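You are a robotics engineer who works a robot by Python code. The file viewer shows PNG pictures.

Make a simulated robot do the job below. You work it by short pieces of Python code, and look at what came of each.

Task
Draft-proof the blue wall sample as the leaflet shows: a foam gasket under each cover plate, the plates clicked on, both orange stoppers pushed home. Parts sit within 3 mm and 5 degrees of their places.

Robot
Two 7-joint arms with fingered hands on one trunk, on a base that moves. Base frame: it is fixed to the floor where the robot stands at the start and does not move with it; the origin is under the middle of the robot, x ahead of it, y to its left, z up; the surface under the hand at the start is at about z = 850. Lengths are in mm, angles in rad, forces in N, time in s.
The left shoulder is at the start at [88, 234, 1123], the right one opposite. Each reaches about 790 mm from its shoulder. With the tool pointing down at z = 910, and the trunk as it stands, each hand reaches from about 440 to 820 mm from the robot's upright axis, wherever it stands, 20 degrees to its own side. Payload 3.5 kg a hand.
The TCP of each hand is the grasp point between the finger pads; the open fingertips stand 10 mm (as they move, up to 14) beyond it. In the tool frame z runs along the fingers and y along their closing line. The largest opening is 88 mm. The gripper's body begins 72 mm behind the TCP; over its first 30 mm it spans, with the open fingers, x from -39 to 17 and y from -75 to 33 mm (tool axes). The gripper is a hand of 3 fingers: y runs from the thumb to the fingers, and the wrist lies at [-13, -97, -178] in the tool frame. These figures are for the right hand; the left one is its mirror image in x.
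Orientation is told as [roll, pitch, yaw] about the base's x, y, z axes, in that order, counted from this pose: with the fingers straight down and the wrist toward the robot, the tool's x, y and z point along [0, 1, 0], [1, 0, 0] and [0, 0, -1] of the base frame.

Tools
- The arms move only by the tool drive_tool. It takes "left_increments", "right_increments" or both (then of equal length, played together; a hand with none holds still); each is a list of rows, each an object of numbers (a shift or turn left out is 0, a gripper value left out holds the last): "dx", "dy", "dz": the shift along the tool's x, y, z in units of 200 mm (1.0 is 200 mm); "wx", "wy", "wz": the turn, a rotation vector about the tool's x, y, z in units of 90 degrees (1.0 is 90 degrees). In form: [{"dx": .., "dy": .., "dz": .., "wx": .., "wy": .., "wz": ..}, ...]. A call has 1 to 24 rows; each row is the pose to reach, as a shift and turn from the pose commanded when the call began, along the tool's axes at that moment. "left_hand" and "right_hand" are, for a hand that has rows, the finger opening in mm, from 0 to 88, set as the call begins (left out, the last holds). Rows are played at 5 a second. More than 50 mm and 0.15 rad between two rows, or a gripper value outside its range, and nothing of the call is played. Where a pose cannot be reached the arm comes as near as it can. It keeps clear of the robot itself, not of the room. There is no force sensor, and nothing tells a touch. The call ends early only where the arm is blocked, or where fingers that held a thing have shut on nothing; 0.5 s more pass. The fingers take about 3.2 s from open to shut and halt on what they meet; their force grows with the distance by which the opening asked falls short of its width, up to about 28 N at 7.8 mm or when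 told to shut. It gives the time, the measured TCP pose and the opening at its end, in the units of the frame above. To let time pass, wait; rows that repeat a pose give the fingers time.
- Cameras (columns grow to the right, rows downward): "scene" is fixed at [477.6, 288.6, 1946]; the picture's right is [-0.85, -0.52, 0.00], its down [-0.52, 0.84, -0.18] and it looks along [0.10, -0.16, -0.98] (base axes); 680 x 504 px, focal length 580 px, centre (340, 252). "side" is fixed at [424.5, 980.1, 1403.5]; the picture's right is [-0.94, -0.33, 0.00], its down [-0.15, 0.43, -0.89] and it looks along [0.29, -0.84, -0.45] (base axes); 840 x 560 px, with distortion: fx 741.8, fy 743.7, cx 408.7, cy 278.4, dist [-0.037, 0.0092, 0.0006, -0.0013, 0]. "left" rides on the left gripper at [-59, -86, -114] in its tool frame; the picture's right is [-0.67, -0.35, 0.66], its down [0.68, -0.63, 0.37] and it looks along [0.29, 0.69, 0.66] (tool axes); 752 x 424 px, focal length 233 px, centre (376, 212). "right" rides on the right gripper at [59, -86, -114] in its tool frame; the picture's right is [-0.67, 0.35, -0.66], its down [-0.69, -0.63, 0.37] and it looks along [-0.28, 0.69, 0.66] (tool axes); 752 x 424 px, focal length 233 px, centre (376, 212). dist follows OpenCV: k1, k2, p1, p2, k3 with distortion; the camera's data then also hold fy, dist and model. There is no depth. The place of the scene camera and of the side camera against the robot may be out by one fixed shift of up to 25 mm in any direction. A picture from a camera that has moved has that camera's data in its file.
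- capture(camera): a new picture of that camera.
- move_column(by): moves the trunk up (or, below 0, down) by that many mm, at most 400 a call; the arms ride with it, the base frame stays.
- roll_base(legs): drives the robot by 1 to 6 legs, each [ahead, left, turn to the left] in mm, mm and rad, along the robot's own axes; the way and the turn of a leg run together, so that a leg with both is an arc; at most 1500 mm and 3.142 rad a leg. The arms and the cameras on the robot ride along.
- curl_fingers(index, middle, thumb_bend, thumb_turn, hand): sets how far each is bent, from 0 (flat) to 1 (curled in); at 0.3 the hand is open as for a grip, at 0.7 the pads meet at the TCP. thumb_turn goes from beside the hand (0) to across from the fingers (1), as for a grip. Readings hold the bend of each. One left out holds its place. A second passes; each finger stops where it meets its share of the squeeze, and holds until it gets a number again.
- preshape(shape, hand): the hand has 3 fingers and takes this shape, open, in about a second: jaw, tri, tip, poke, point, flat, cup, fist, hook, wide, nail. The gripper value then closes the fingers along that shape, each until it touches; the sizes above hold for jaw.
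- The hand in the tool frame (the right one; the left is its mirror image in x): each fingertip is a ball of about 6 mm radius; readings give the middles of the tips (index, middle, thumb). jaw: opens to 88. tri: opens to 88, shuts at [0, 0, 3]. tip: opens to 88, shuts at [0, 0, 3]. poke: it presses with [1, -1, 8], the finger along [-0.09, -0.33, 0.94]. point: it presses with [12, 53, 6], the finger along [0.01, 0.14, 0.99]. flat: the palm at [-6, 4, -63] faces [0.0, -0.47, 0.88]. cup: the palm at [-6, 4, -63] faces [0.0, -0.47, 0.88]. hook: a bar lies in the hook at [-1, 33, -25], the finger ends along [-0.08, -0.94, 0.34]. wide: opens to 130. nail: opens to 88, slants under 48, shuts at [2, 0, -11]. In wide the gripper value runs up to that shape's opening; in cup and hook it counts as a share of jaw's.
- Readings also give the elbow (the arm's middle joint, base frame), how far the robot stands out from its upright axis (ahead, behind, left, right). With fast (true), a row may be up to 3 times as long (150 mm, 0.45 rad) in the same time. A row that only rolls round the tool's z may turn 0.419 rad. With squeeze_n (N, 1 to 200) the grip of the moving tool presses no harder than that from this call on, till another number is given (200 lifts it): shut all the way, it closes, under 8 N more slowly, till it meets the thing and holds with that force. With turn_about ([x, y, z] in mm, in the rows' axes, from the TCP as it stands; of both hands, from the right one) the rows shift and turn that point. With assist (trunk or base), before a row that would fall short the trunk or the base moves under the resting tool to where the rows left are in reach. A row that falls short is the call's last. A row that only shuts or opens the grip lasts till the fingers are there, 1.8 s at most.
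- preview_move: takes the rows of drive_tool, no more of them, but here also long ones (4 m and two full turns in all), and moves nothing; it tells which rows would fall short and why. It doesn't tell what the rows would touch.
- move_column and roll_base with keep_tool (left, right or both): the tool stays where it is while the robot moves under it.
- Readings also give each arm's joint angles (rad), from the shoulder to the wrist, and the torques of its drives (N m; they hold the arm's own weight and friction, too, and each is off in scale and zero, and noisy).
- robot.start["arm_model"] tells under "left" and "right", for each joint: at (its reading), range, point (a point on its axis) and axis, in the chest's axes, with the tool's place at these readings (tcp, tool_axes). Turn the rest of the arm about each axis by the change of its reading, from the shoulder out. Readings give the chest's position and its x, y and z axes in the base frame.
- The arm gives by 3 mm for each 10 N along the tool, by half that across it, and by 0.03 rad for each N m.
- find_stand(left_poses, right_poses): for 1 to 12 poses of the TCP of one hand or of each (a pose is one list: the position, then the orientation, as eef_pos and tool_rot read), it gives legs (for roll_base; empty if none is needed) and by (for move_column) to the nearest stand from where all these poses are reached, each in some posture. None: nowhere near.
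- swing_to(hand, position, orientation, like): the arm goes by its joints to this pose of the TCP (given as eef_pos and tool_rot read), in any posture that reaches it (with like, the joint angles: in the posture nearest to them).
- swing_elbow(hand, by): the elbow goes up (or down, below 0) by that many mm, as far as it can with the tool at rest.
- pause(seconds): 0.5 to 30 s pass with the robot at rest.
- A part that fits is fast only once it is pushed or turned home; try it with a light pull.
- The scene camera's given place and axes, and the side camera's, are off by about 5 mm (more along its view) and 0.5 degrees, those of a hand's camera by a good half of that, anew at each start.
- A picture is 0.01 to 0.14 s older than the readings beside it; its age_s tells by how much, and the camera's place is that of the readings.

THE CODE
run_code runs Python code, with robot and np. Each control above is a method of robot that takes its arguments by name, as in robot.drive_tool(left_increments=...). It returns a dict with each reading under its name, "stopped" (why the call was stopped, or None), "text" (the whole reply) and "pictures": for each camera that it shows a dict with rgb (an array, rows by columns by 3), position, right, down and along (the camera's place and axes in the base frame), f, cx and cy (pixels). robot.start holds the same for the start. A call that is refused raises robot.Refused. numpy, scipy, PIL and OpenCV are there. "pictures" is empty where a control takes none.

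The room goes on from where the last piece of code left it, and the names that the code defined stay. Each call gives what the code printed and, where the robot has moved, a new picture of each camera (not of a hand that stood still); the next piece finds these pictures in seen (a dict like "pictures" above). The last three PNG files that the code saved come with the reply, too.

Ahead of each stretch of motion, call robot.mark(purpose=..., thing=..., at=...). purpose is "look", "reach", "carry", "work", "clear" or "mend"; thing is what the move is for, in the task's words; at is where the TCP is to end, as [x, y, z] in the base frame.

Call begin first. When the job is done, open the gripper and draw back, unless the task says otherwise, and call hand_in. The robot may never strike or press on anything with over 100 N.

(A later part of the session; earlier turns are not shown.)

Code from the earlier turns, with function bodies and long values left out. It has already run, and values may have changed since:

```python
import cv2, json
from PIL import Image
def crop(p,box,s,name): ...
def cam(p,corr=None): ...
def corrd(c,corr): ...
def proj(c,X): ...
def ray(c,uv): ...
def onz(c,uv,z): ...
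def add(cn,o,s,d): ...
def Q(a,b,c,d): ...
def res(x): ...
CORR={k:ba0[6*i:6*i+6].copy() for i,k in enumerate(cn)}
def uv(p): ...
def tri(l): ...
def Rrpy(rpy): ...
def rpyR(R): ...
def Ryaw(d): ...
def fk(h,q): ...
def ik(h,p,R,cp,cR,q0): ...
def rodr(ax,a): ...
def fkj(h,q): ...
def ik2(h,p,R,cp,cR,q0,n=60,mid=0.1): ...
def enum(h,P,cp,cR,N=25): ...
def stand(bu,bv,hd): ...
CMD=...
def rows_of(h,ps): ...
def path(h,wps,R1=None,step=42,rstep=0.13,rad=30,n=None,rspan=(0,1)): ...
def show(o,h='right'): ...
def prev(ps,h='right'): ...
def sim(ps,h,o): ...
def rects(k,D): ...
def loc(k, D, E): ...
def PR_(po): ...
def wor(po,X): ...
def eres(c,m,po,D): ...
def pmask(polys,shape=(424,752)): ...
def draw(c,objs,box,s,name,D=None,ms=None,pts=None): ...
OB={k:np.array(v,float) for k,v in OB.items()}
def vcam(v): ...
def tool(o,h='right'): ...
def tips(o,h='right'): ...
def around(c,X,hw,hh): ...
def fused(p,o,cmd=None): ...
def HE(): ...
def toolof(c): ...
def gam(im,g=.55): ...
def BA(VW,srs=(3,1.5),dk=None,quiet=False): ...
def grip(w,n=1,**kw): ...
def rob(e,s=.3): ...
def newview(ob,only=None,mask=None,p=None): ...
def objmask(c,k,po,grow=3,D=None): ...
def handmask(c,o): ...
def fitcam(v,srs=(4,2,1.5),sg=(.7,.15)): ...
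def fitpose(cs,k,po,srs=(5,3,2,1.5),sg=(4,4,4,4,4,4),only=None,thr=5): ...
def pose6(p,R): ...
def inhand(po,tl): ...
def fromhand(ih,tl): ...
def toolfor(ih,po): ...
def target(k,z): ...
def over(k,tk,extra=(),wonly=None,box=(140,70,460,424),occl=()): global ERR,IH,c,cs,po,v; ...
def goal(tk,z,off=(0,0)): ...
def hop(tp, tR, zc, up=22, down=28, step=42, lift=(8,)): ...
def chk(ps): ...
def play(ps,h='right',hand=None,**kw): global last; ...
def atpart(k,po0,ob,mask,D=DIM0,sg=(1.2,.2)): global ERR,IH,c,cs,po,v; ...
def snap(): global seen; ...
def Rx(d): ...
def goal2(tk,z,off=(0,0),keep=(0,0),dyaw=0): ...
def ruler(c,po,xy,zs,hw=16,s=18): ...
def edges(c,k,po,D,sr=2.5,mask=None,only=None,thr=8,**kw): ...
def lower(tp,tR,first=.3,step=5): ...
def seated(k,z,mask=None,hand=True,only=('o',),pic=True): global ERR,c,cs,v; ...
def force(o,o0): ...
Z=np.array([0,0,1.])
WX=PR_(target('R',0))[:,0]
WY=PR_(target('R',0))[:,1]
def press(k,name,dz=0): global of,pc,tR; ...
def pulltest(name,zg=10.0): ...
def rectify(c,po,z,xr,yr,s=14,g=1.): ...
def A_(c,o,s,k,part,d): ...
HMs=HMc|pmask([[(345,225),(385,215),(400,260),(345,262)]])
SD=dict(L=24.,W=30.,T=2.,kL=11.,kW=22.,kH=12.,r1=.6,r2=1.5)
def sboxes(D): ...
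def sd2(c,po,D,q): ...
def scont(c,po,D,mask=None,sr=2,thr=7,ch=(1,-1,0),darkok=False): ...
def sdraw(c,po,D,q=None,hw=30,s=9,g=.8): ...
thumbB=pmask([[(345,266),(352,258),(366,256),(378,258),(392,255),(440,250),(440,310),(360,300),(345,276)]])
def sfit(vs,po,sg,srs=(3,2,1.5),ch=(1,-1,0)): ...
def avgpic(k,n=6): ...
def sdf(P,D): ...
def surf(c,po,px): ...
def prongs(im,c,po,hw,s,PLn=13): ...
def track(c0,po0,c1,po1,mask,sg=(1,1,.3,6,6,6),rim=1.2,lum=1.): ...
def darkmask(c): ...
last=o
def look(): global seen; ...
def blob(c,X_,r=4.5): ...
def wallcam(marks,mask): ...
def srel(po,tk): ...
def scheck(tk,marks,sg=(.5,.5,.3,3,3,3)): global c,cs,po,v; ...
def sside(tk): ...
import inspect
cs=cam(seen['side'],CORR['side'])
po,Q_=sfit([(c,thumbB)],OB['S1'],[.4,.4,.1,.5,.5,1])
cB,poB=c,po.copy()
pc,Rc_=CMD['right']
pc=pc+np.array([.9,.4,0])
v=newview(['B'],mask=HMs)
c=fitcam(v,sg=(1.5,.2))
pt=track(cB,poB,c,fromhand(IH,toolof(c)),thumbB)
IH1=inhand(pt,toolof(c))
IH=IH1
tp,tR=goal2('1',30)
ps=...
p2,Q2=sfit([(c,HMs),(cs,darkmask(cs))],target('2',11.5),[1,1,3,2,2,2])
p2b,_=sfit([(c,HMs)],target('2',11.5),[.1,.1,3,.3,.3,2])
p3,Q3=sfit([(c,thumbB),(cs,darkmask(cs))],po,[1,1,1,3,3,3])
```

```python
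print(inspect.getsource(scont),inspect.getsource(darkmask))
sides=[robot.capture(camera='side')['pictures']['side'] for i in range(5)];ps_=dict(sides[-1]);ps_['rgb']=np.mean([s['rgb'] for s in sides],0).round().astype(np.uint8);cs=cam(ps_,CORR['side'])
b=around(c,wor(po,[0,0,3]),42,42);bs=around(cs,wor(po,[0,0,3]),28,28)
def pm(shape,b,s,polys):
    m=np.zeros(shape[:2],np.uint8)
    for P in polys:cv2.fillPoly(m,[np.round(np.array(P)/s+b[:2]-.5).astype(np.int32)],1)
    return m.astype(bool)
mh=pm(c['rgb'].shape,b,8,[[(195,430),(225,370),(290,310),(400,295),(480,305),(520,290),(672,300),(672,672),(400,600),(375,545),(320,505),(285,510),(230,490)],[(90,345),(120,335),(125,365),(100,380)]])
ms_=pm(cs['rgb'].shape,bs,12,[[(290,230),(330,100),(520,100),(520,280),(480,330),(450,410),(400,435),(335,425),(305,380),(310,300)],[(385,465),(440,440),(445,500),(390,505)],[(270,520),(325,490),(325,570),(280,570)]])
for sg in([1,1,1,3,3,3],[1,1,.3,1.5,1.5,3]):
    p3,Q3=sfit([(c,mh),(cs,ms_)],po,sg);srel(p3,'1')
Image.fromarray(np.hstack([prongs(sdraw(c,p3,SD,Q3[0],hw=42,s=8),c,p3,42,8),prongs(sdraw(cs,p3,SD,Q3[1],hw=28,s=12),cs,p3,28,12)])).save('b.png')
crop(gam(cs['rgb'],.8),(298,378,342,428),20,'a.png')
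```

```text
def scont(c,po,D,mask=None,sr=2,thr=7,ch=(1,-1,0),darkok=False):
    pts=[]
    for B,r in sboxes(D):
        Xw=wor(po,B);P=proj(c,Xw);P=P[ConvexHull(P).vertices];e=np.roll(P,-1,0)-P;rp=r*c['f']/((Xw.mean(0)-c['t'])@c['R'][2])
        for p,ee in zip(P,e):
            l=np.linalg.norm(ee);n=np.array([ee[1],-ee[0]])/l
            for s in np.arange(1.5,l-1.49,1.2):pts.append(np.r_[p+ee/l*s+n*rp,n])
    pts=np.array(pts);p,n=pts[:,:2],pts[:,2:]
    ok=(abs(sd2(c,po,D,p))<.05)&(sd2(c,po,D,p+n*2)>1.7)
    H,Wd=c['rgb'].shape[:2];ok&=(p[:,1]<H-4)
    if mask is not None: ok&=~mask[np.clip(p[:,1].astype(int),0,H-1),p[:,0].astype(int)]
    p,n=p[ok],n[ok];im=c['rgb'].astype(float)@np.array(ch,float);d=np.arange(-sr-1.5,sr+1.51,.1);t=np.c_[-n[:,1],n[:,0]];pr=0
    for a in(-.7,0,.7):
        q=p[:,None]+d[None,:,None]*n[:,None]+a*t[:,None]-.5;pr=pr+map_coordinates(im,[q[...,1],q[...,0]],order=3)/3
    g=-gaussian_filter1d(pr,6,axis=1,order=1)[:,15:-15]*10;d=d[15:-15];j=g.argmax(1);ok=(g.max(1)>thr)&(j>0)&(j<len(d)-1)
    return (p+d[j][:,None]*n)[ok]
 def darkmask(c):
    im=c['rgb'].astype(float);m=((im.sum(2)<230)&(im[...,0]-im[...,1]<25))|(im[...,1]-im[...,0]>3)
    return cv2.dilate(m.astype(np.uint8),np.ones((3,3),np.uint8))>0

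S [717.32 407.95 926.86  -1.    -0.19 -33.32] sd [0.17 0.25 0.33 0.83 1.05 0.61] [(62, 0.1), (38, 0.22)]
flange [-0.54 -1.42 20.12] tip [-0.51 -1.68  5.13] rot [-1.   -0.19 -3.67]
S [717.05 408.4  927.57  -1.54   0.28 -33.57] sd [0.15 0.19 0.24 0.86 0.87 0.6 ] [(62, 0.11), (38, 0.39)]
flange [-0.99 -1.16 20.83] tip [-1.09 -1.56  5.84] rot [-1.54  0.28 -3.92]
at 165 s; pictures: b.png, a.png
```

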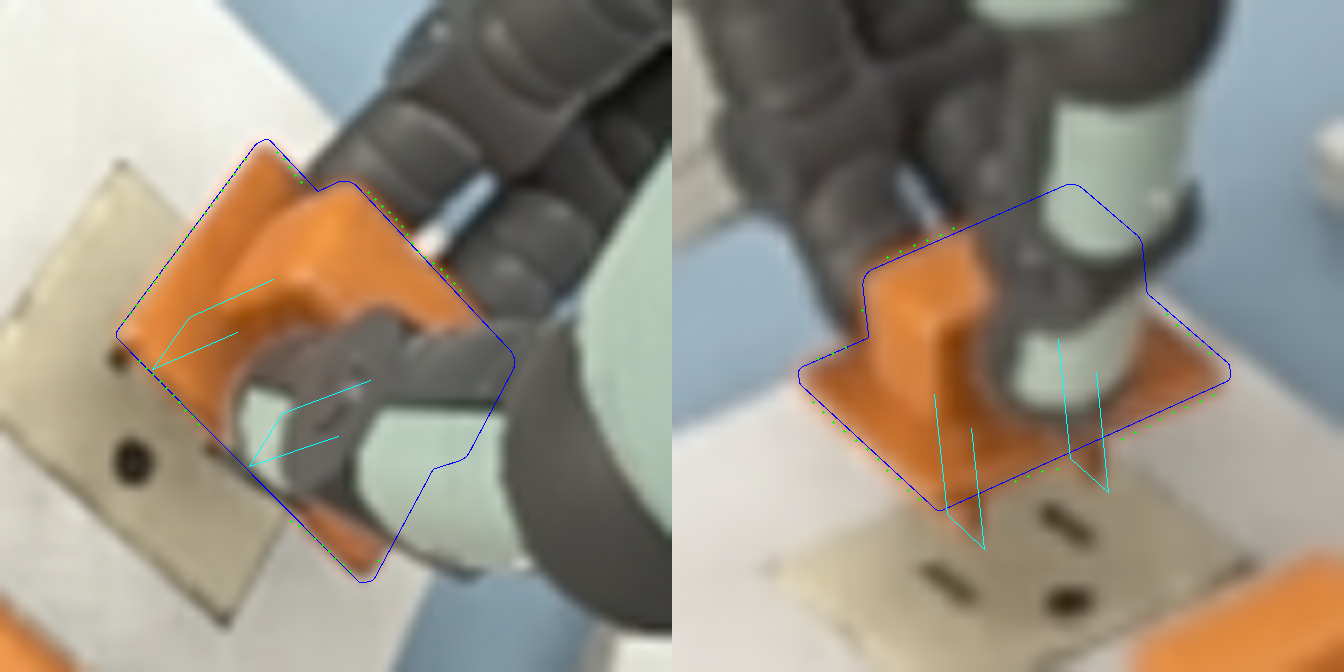

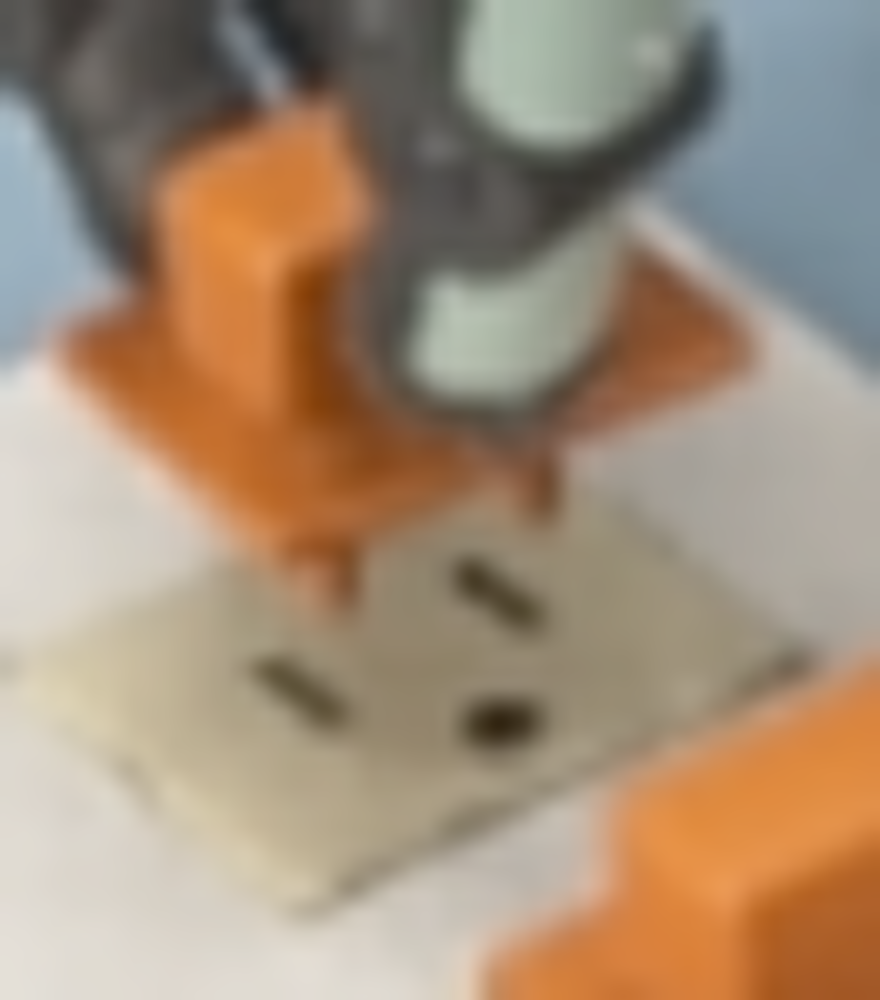

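```python
p3,Q3=sfit([(c,mh),(cs,ms_)],po,[1,1,1,3,3,3]);p3[5]+=.3;p3[3]=-1.1
tl=toolof(c);IH=inhand(p3,tl);REF=(c,p3);ERR=(tl[0]-CMD['right'][0],tl[1]@CMD['right'][1].T)
tp,tR=goal2('1',26,off=(.25,-.1));pc,Rc_=CMD['right'];print(tp-pc,(tp-pc)@WX,(tp-pc)@WY,np.degrees(rpyR(tR)))
robot.mark(purpose='carry',thing='second orange stopper',at=[float(x) for x in tp])
of=play([(tp+Z*1.5,tR),(tp,tR)])
scheck('1',[('1G',4)],sg=(.3,.3,.2,1,1,1))
Image.fromarray(np.hstack([prongs(sdraw(c,po,SD,None,hw=42,s=8),c,po,42,8),prongs(sdraw(cs,po,SD,None,hw=28,s=12),cs,po,28,12)])).save('b.png')
```

```text
S [717.32 407.95 926.86  -1.    -0.19 -33.32] sd [0.17 0.25 0.33 0.83 1.05 0.61] [(62, 0.1), (38, 0.22)]
[ 1.16  0.69 -3.08] 0.6686959801871463 1.1748093626637954 [  0.47  -0.21 -25.25]
t 165.7 stopped None | pos [722.2, 410.4, 934.9] rot [  0.11  -0.46 -25.27] w 5.3 tips [[4.8, 7.4, 3.6], [-10.4, 6.8, 2.8], [0.3, -12.2, 3.3]]
   cmd [721.77 409.86 938.42] [  0.47  -0.21 -25.25] q [1.817, 0.239, -1.356, 1.429, 1.613, -1.96, 2.391] tq [13.78, 3.99, 5.94, 0.01, -0.25, -0.24, 0.01] elbow [517.4, 173.6, 1135.7]
cam d [-0.3   0.24 -0.33 -0.    0.01  0.01] res 0.12 tool [721.3  410.58 935.83] [  0.21  -0.38 -25.28] -cmd [-0.48  0.73 -2.58]
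mark res before [array([-0.24,  0.3 ])]
mark res [array([-0.03,  0.07])] tool [721.13 410.68 935.71] -cmd [-0.64  0.82 -2.71]
track [718.58 409.2  923.84   0.42   0.18 -29.07   0.94   1.03] sd [0.1  0.12 0.17 0.45 0.4  0.28] 14.6
flange [-0.05  0.3  17.1 ] tip [-0.1   0.41  2.11] rot [0.42 0.18 0.58]
in hand [-2.46 -1.76 11.84] [-2.37 -1.73 11.85]
at 166 s; pictures: scene, right, side, a.png, b.png
```

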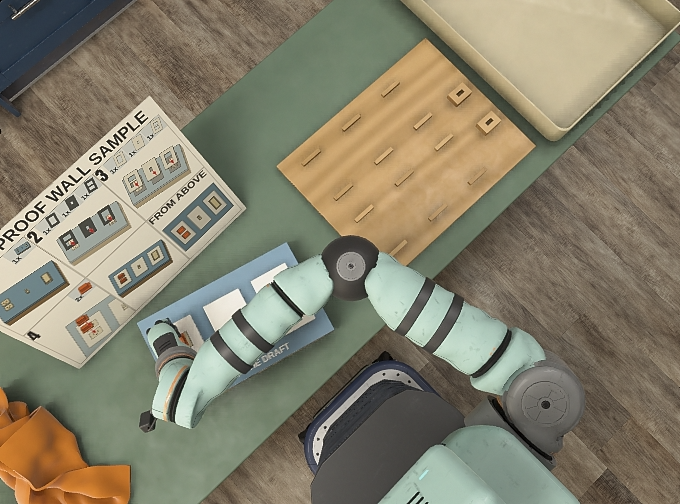

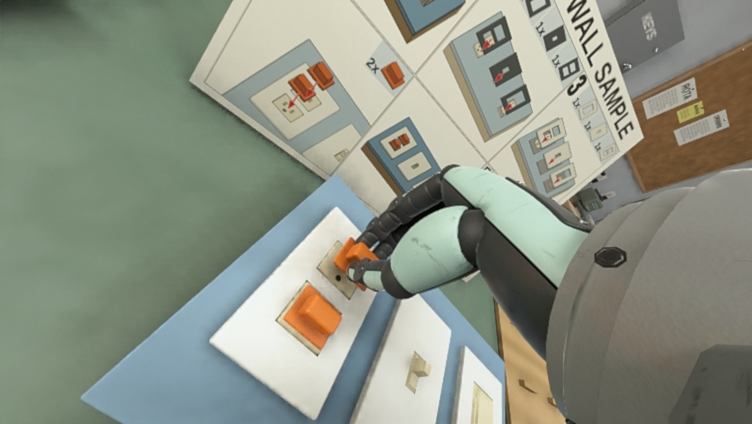

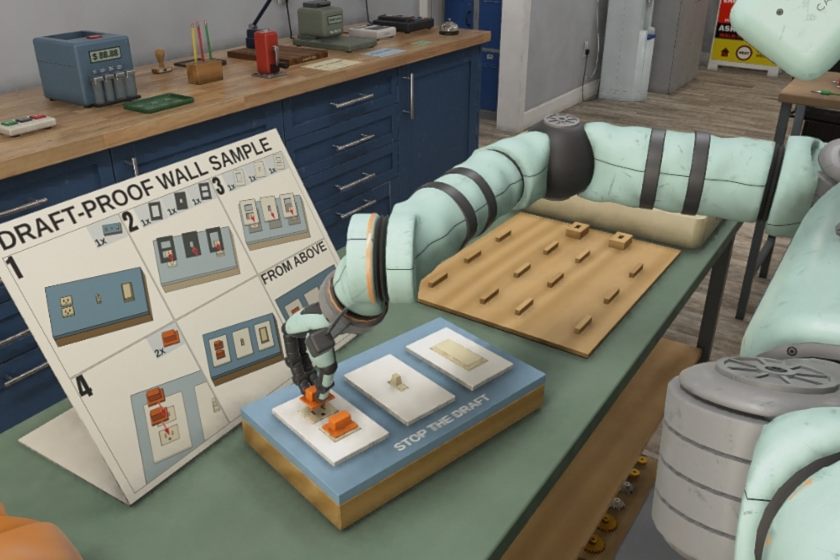

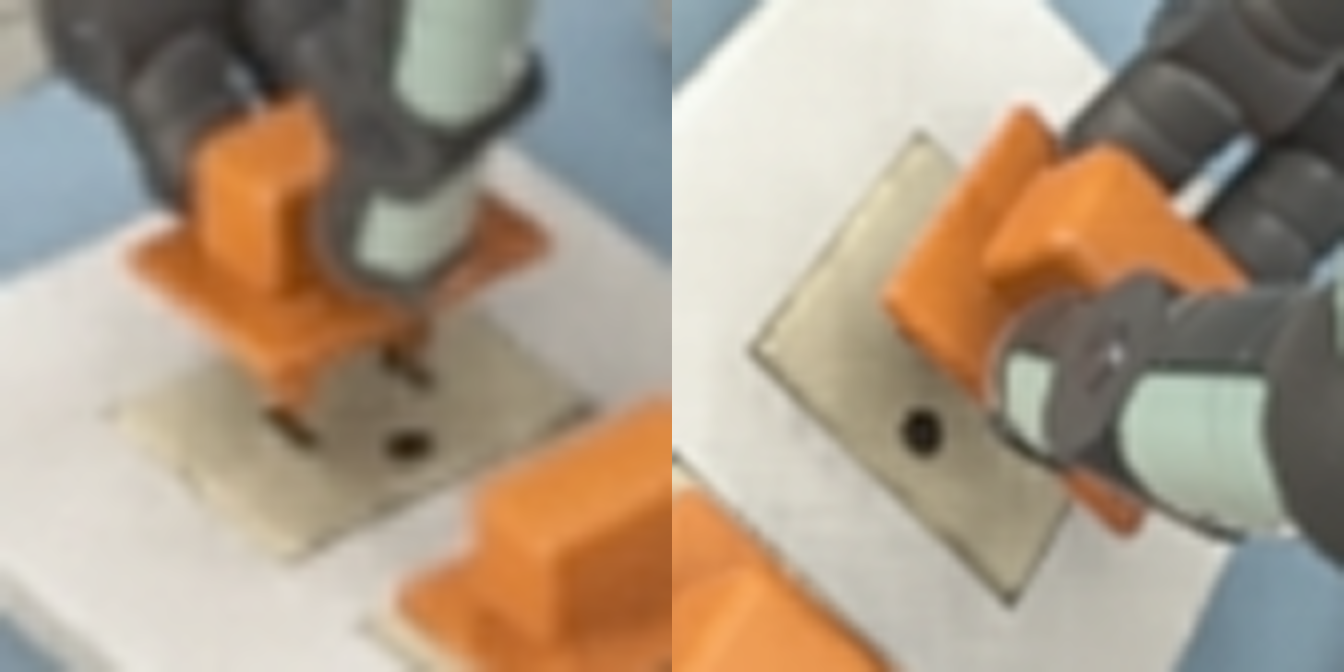

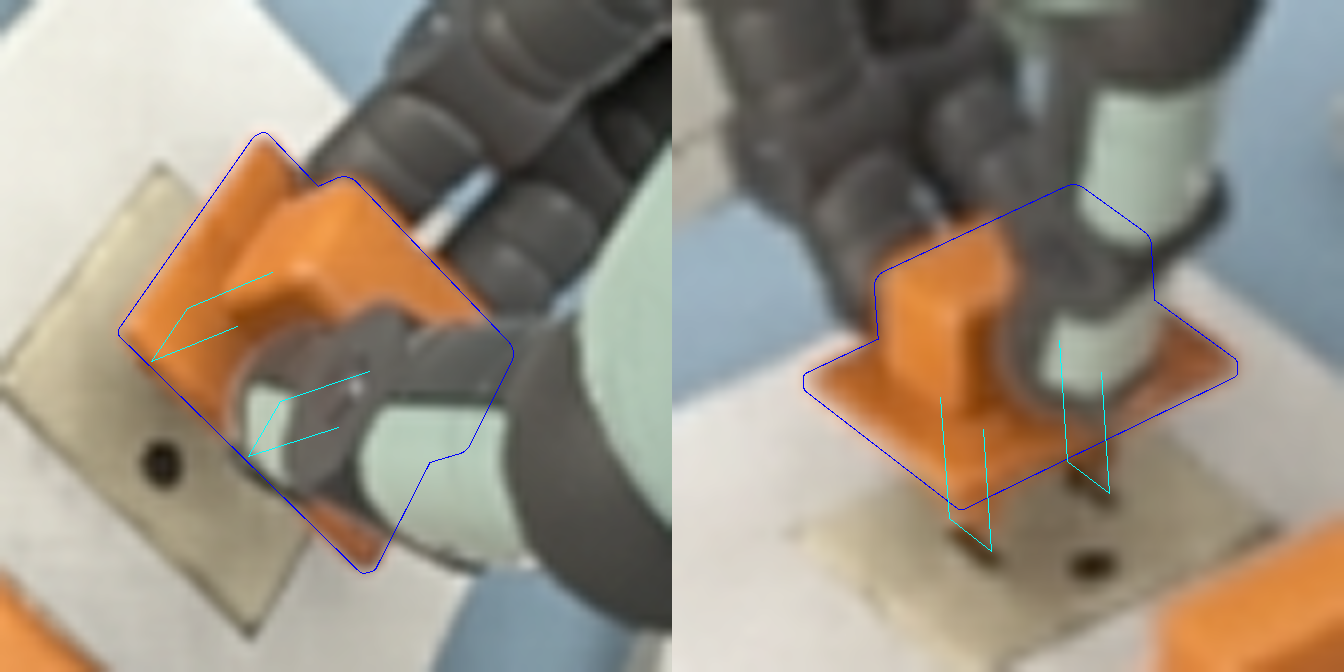

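```python
pc,Rc_=CMD['right'];pc=pc+WX*.15-WY*.2
robot.mark(purpose='work',thing='second orange stopper',at=[float(x) for x in pc-Z*7])
o=play([(pc-Z*z,Rc_) for z in(2.5,5,7)]);force(o,of)
scheck('1',[],sg=(.5,.5,.5,2,2,2))
Image.fromarray(np.hstack([prongs(sdraw(c,po,SD,None,hw=42,s=8),c,po,42,8),prongs(sdraw(cs,po,SD,None,hw=28,s=12),cs,po,28,12)])).save('b.png')
```

```text
t 166.9 stopped None | pos [719.8, 408.9, 929.1] rot [  0.11  -0.46 -25.27] w 5.3 tips [[5.0, 8.0, 2.7], [-9.0, 6.8, 3.0], [0.3, -12.2, 3.3]]
   cmd [721.8  409.61 931.42] [  0.47  -0.21 -25.25] q [1.805, 0.239, -1.365, 1.431, 1.595, -1.951, 2.393] tq [13.64, 4.06, 6.11, 0.26, -0.13, -0.19, 0.02] elbow [517.8, 172.1, 1131.8]
force on hand [ 0.69 -0.1  -0.16]
cam d [-0.9  -0.44  0.69  0.03 -0.03 -0.  ] res 0.12 tool [721.14 409.64 928.87] [  0.19  -0.42 -25.29] -cmd [-0.67  0.03 -2.55]
mark res before []
mark res [] tool [721.14 409.61 929.02] -cmd [-0.67  0.   -2.4 ]
track [718.71 408.09 917.13   0.74  -0.21 -29.24   0.97   1.1 ] sd [0.17 0.22 0.33 0.52 0.44 0.3 ] 17.7
flange [ 0.61 -0.6  10.39] tip [ 0.66 -0.41 -4.61] rot [ 0.74 -0.21  0.41]
in hand [-2.45 -1.63 11.87] [-2.37 -1.73 11.85]
at 167 s; pictures: scene, right, side, a.png, b.png
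```

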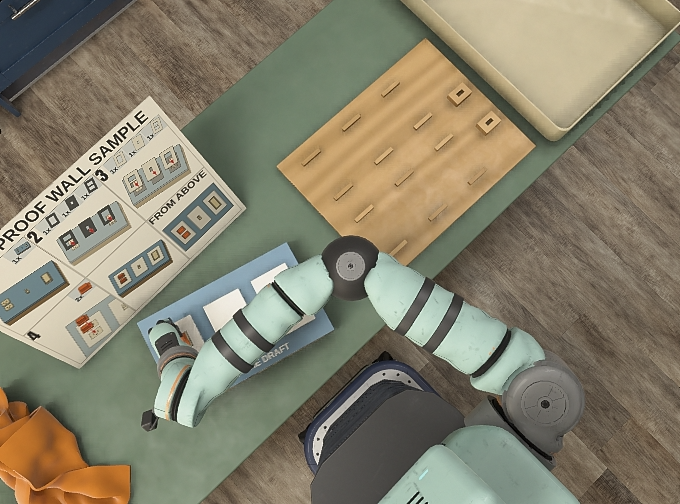

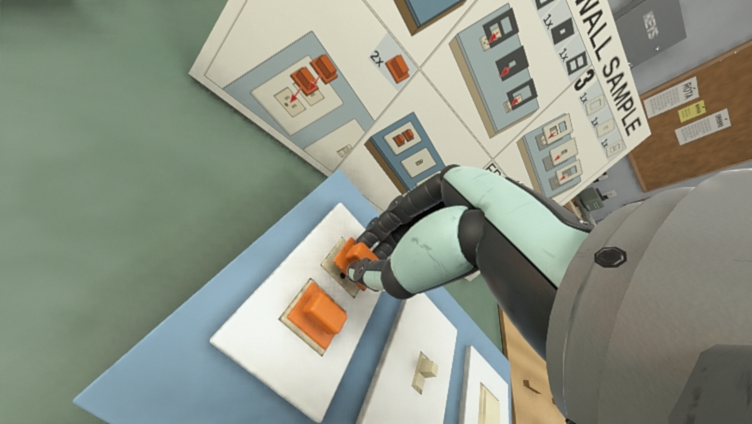

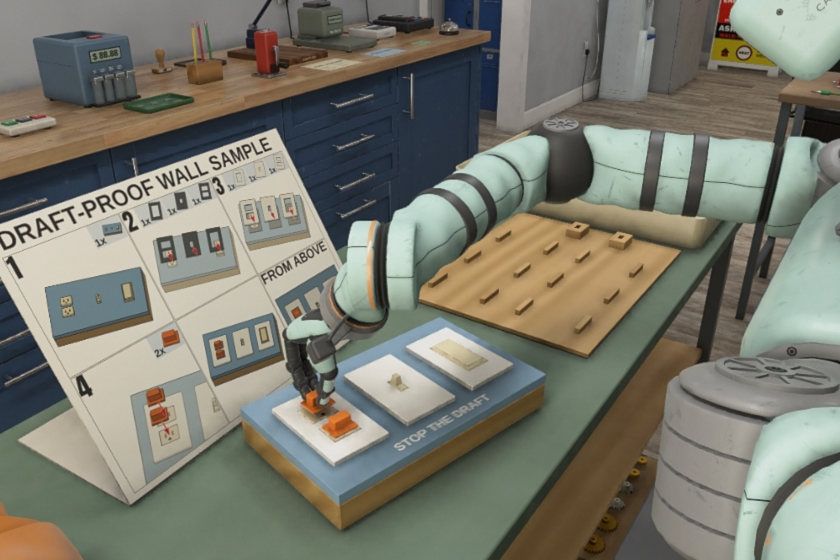

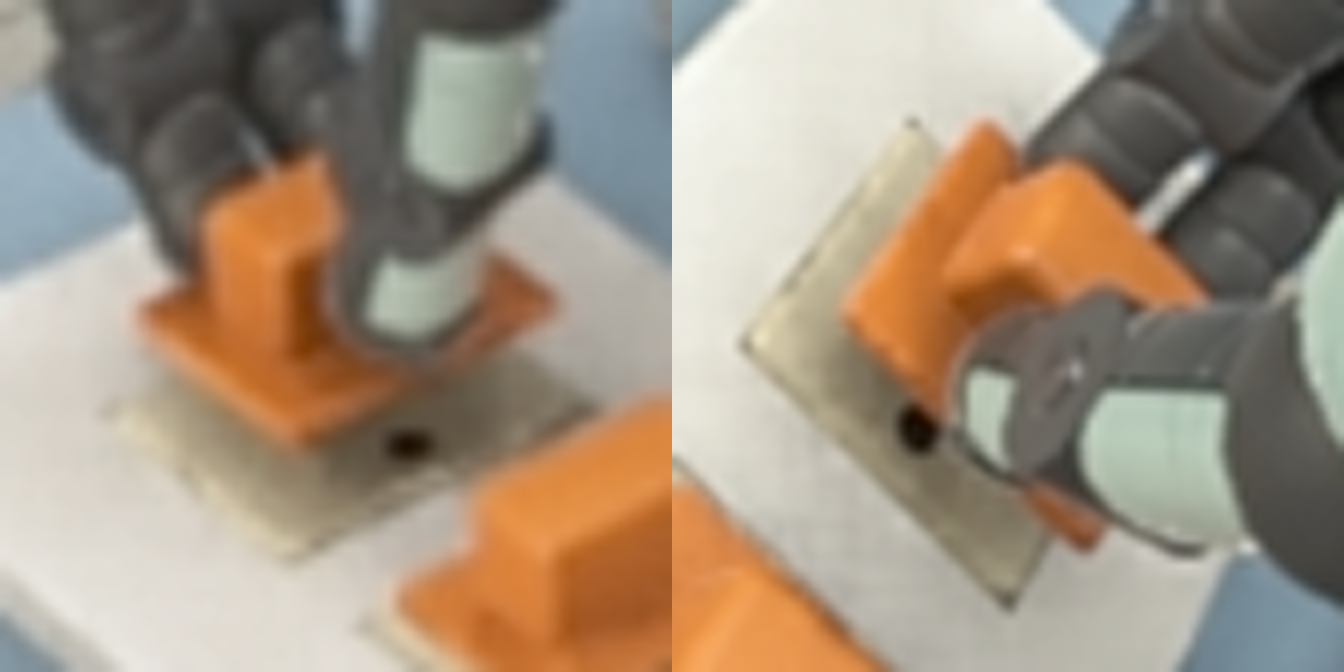

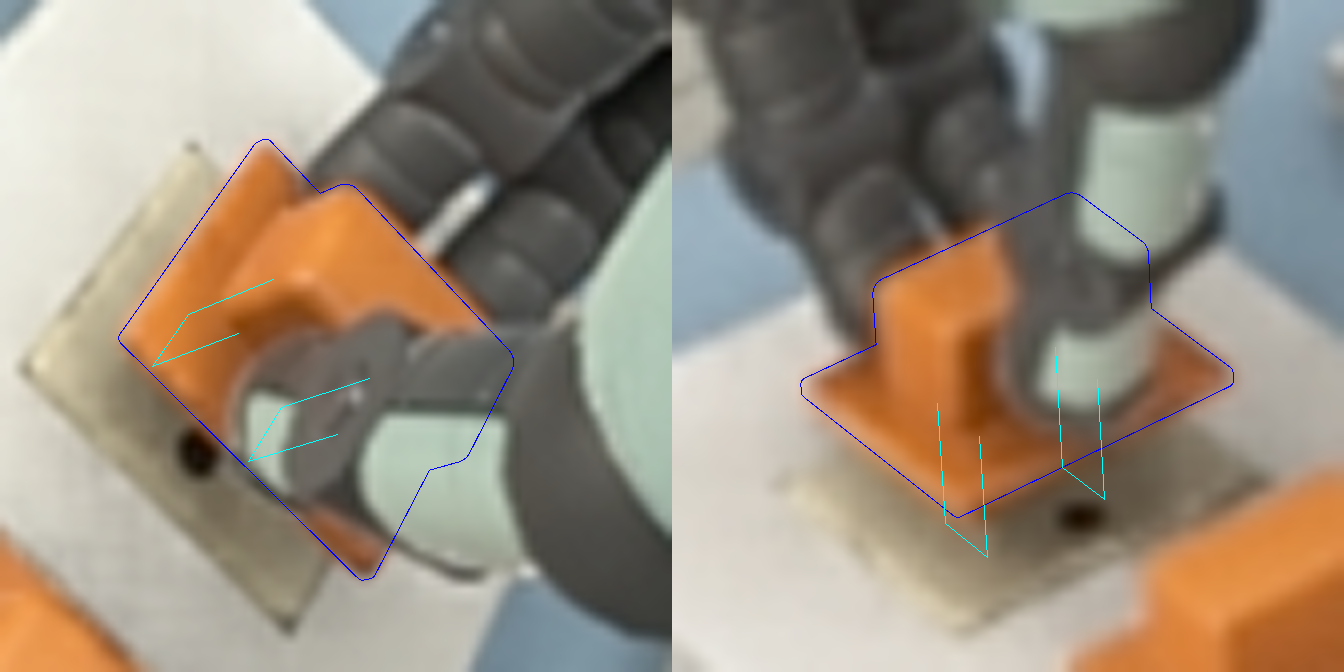

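```python
pc,Rc_=CMD['right'];pc=pc+WY*.3-WX*.1
robot.mark(purpose='work',thing='second orange stopper',at=[float(pc[0]),float(pc[1]),920.])
o=play([(pc-Z*z,Rc_) for z in(3,6,9,12,15,18,20,21.5)]);force(o,of)
scheck('1',[],sg=(.7,.7,1.5,2,2,2));sside('1')
Image.fromarray(np.hstack([sdraw(c,po,SD,None,hw=42,s=8),sdraw(cs,po,SD,None,hw=28,s=12)])).save('b.png')
```

```text
t 168.7 stopped None | pos [721.0, 408.4, 918.0] rot [  0.34  -0.86 -25.38] w 7.1 tips [[6.3, 7.6, 3.0], [-9.0, 6.8, 3.0], [-0.1, -11.8, 1.6]]
   cmd [721.87 409.92 909.92] [  0.47  -0.21 -25.25] q [1.784, 0.225, -1.374, 1.412, 1.56, -1.929, 2.381] tq [0.45, -2.45, -2.03, 1.37, 2.72, 1.87, -0.18] elbow [518.5, 173.8, 1122.6]
force on hand [-0.81 -3.64 30.24]
cam d [ 1.69 -1.92 -1.63  0.   -0.2   0.01] res 0.01 tool [722.1  409.09 919.22] [  0.25  -0.76 -25.43] -cmd [ 0.23 -0.83  9.3 ]
mark res before []
mark res [] tool [722.25 409.03 918.91] -cmd [ 0.38 -0.89  8.99]
track [720.04 407.56 907.28   0.27  -0.61 -28.63   1.     1.06] sd [0.25 0.32 0.5  0.59 0.59 0.38] 26.6
flange [ 2.03 -0.41  0.54] tip [  2.18  -0.34 -14.46] rot [ 0.27 -0.61  1.02]
in hand [-2.32 -1.53 11.6 ] [-2.37 -1.73 11.85]
S [718.48 408.92 909.7   -0.05   0.03 -29.21] sd [0.13 0.14 0.22 0.29 0.3  0.83] [(28, 0.12)]
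flange [-0.   -0.    2.96] tip [ -0.01  -0.01 -12.04] rot [-0.05  0.03  0.44]
at 169 s; pictures: scene, right, side, a.png, b.png
```

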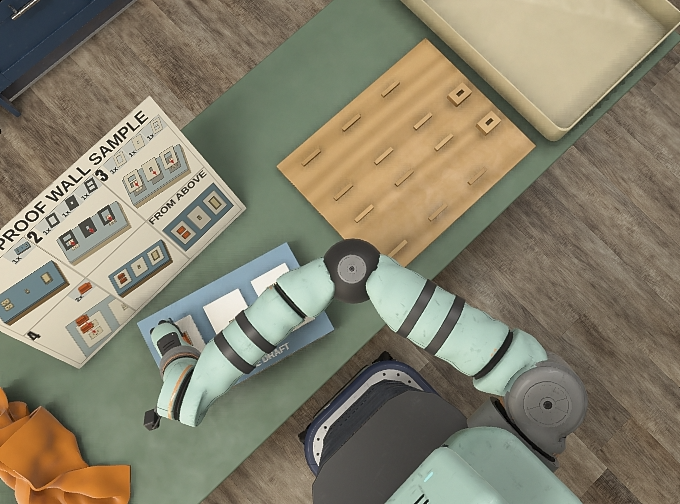

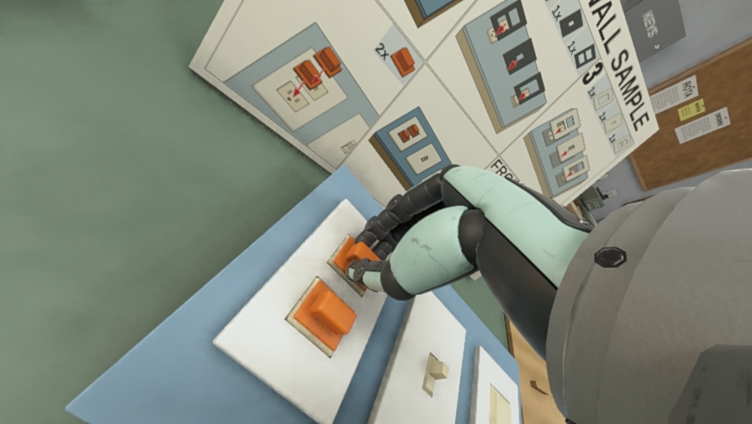

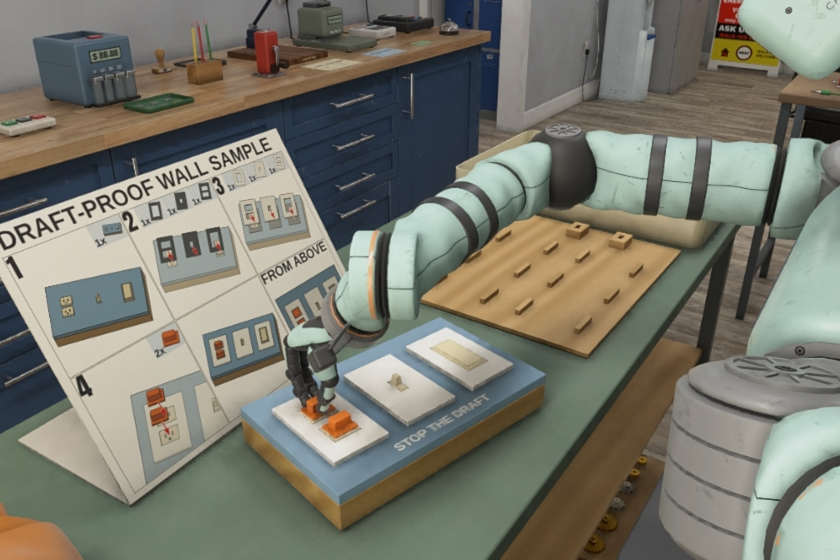

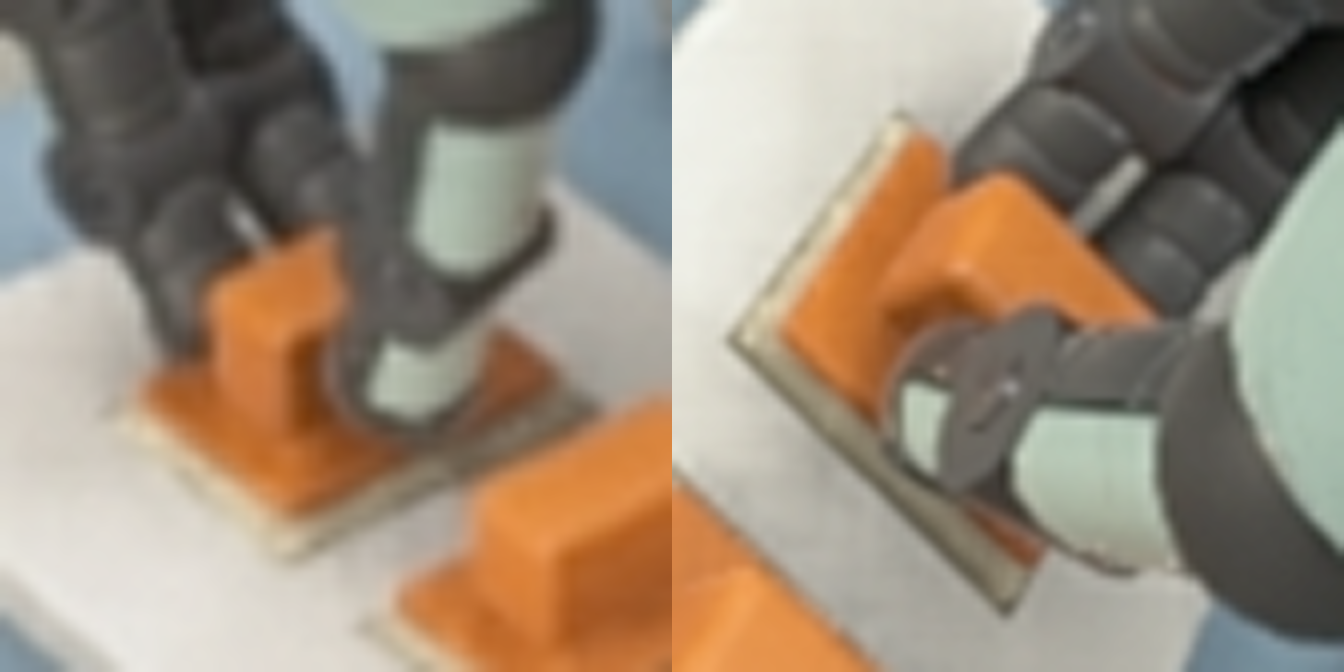

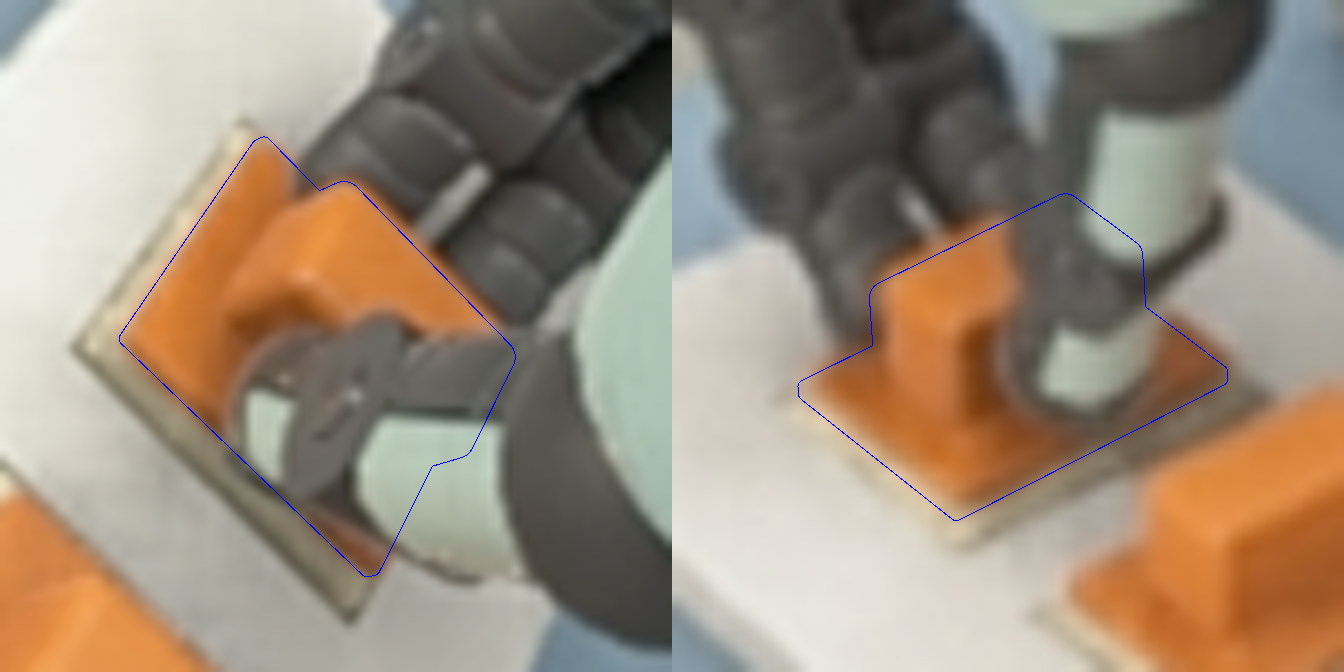

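```python
pc,Rc_=CMD['right'];pc=pc.copy()
robot.mark(purpose='work',thing='second orange stopper',at=[float(pc[0]),float(pc[1]),925.5])
o=play([(np.r_[pc[:2],z],Rc_) for z in (915,920,923.5,925.5)]);force(o,of)
look();sside('1')
cs=cam(seen['side'],CORR['side'])
crop(seen['side'],around(cs,target('D',16)[:3],50,40),9,'b.png')
```

```text
t 169.7 stopped None | pos [721.4, 409.1, 919.5] rot [ -0.06  -0.46 -25.44] w 6.8 tips [[6.3, 7.6, 3.0], [-9.3, 7.3, 4.3], [-0.1, -11.8, 1.6]]
   cmd [721.87 409.92 925.5 ] [  0.47  -0.21 -25.25] q [1.794, 0.23, -1.372, 1.422, 1.581, -1.941, 2.389] tq [16.81, 3.6, 8.05, 0.61, -0.7, -0.02, 0.19] elbow [519.5, 173.0, 1124.2]
force on hand [-0.27 -3.11 -5.57]
S [718.49 408.92 909.69  -0.03   0.03 -29.46] sd [0.13 0.15 0.23 0.29 0.3  0.85] [(26, 0.13)]
flange [0.01 0.01 2.96] tip [ -0.     0.   -12.04] rot [-0.03  0.03  0.19]
at 170 s; pictures: scene, side, b.png
```

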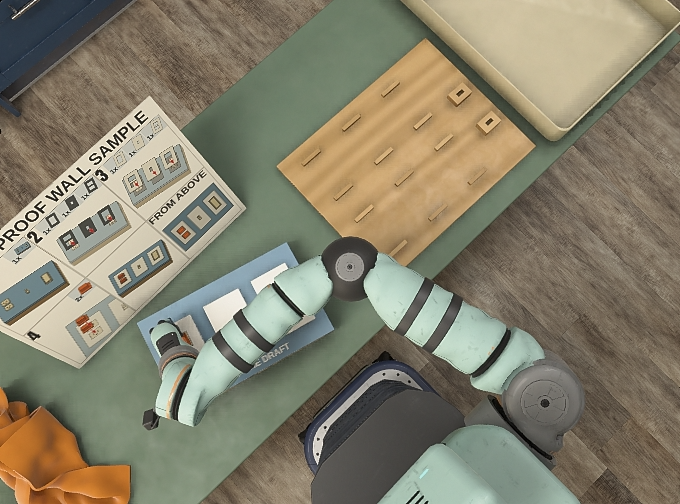

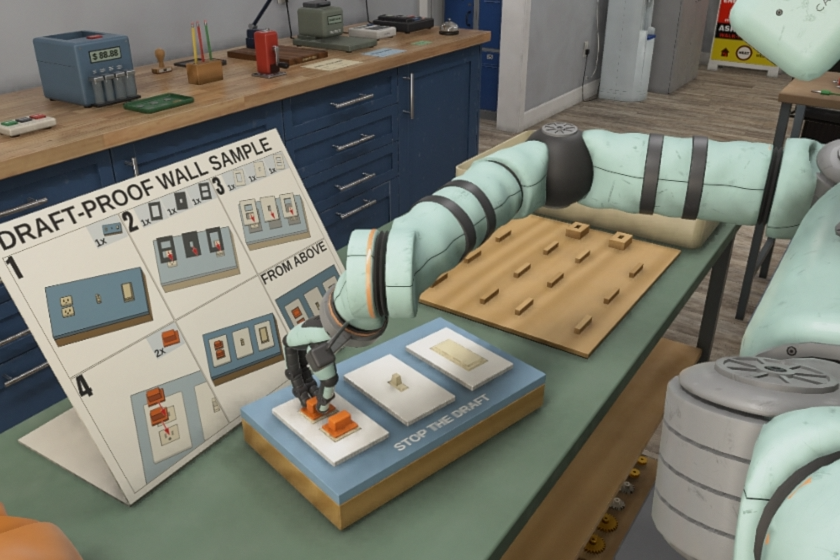

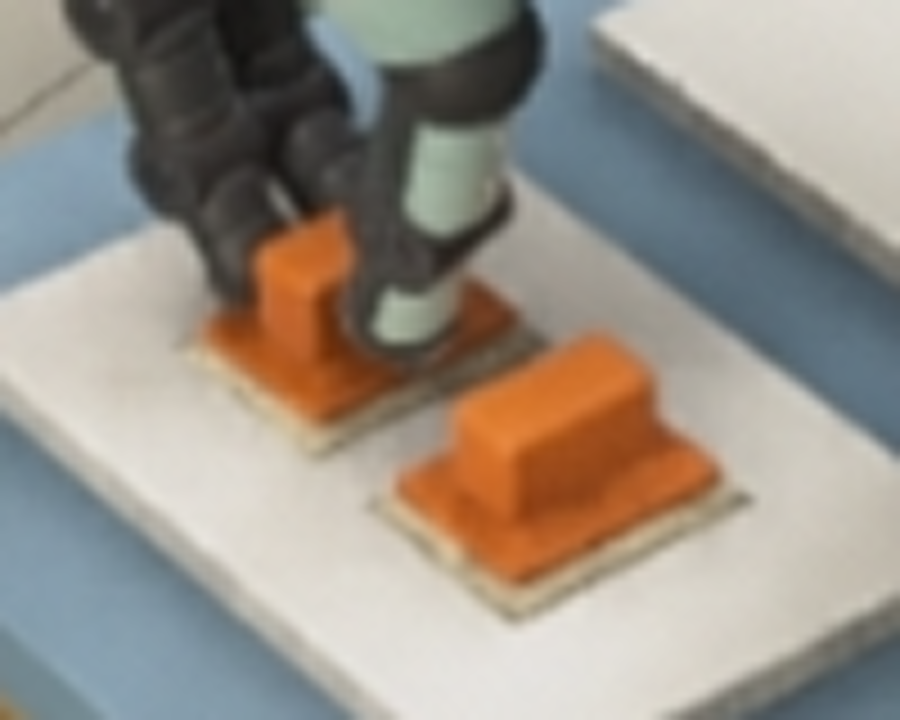

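```python
pc,Rc_=CMD['right'];pc=pc.copy()
end=pc+Z*115-WX*95-WY*60
robot.mark(purpose='clear',thing='second orange stopper',at=[float(x) for x in end])
ps1=[(pc+Z*z,Rc_) for z in(7,20,38)]
ps2=[(pc+Z*z-WX*a-WY*b_,Rc_) for z,a,b_ in[(55,8,5),(76,27,17),(94,52,33),(106,75,47),(113,89,56),(115,95,60)]]
chk(ps1+ps2)
grip(22,squeeze_n=200);assert last['right_gripper_width']>17
play(ps1);look();near=dict(seen);vN=newview(['W'],{'W':['o']},mask=HMs)
play(ps2,hand=70)
look()
cN=fitcam(vN,sg=(1.5,.2));cs=cam(seen['side'],CORR['side']);ims=[]
for tk in '12':
    sside(tk)
    p2,Q2=sfit([(cN,HMs),(cs,darkmask(cs))],target(tk,11.5),[1,1,3,2,2,2]);srel(p2,tk)
print(list(OB))
for k in ['PR','PT','PD']:
    try:seated(k,6.7,hand=False,pic=False)
    except Exception as e:print(k,e)
crop(seen['side'],(235,305,555,535),4,'a.png');crop(near['right'],(200,190,420,400),5,'b.png')
```

```text
9 every row is in reach
t 170.9 stopped None | pos [722.4, 410.6, 923.2] rot [  0.06  -0.52 -25.32] w 21.0 tips [[5.0, 16.7, 2.6], [-8.6, 17.4, 4.3], [0.1, -17.4, 2.2]]
   cmd [721.87 409.92 925.5 ] [  0.47  -0.21 -25.25] q [1.796, 0.23, -1.368, 1.421, 1.58, -1.941, 2.386] tq [13.84, 4.1, 6.15, 0.1, -0.25, -0.26, 0.02] elbow [520.5, 173.3, 1127.0]
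t 172.1 stopped None | pos [723.0, 410.7, 960.9] rot [  0.06  -0.52 -25.32] w 21.7 tips [[5.0, 16.7, 2.6], [-8.6, 17.4, 4.3], [0.1, -17.4, 2.2]]
   cmd [721.87 409.92 963.5 ] [  0.47  -0.21 -25.25] q [1.861, 0.255, -1.33, 1.424, 1.667, -1.988, 2.381] tq [13.78, 3.73, 5.91, -0.14, -0.25, -0.25, 0.07] elbow [521.3, 176.0, 1148.1]
t 173.6 stopped None | pos [610.3, 405.5, 1037.2] rot [  0.11  -0.57 -25.27] w 71.5 tips [[5.4, 40.8, 3.8], [-9.0, 41.5, 4.8], [0.1, -42.1, 3.2]]
   cmd [ 609.62  404.77 1040.5 ] [  0.47  -0.21 -25.25] q [2.133, 0.44, -1.346, 1.868, 2.093, -2.14, 2.777] tq [12.05, 4.26, 5.85, -1.88, -0.16, -0.37, 0.0] elbow [493.9, 146.9, 1247.1]
cam d [-0.11 -0.05  0.53 -0.02 -0.01  0.  ] res 0.11 tool [722.98 410.11 961.24] [  0.22  -0.45 -25.28] -cmd [ 1.11  0.19 -2.26]
S [718.51 408.92 909.79  -0.02   0.1  -29.19] sd [0.12 0.14 0.16 0.28 0.29 0.78] [(57, 0.1)]
flange [0.02 0.02 3.05] tip [ -0.     0.01 -11.95] rot [-0.02  0.1   0.46]
S [718.87 408.3  909.21  -0.18   0.92 -28.79] sd [0.11 0.15 0.21 0.78 0.72 0.6 ] [(58, 0.09), (58, 0.1)]
flange [ 0.64 -0.34  2.47] tip [  0.4   -0.39 -12.52] rot [-0.18  0.92  0.86]
S [684.62 428.22 909.76   0.02   0.08 -29.51] sd [0.11 0.14 0.16 0.28 0.29 0.7 ] [(59, 0.09)]
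flange [0.02 0.02 3.02] tip [  0.     0.02 -11.98] rot [0.02 0.08 0.14]
S [684.8  427.76 909.39  -0.28   0.12 -29.7 ] sd [0.05 0.09 0.15 0.53 0.55 0.3 ] [(113, 0.09), (60, 0.1)]
flange [ 0.41 -0.29  2.66] tip [  0.38  -0.36 -12.34] rot [-0.28  0.12 -0.05]
['B', 'PT', 'PD', 'PR', 'GT', 'GD', 'GR', 'W', 'S1', 'S2']
PR [607.53 253.33 904.65   0.27   0.07 -29.44] sd [0.21 0.29 0.24 0.26 0.21 0.3 ] [(87, 0.0), (54, 0.11)]
PR rel target [ 0.04 -0.11  6.93] [0.27 0.07 0.21]
PT [654.56 335.83 904.64   0.4    0.   -30.25] sd [0.17 0.21 0.2  0.24 0.17 0.21] [(104, 0.02), (82, 0.12)]
PT rel target [ 0.1  -0.15  6.92] [ 0.4  0.  -0.6]
PD [701.55 418.4  904.62   0.42  -0.04 -29.89] sd [0.19 0.24 0.23 0.24 0.15 0.2 ] [(113, 0.0), (53, 0.12)]
PD rel target [ 0.1  -0.13  6.88] [ 0.42 -0.04 -0.24]
at 174 s; pictures: scene, right, side, a.png, b.png
```

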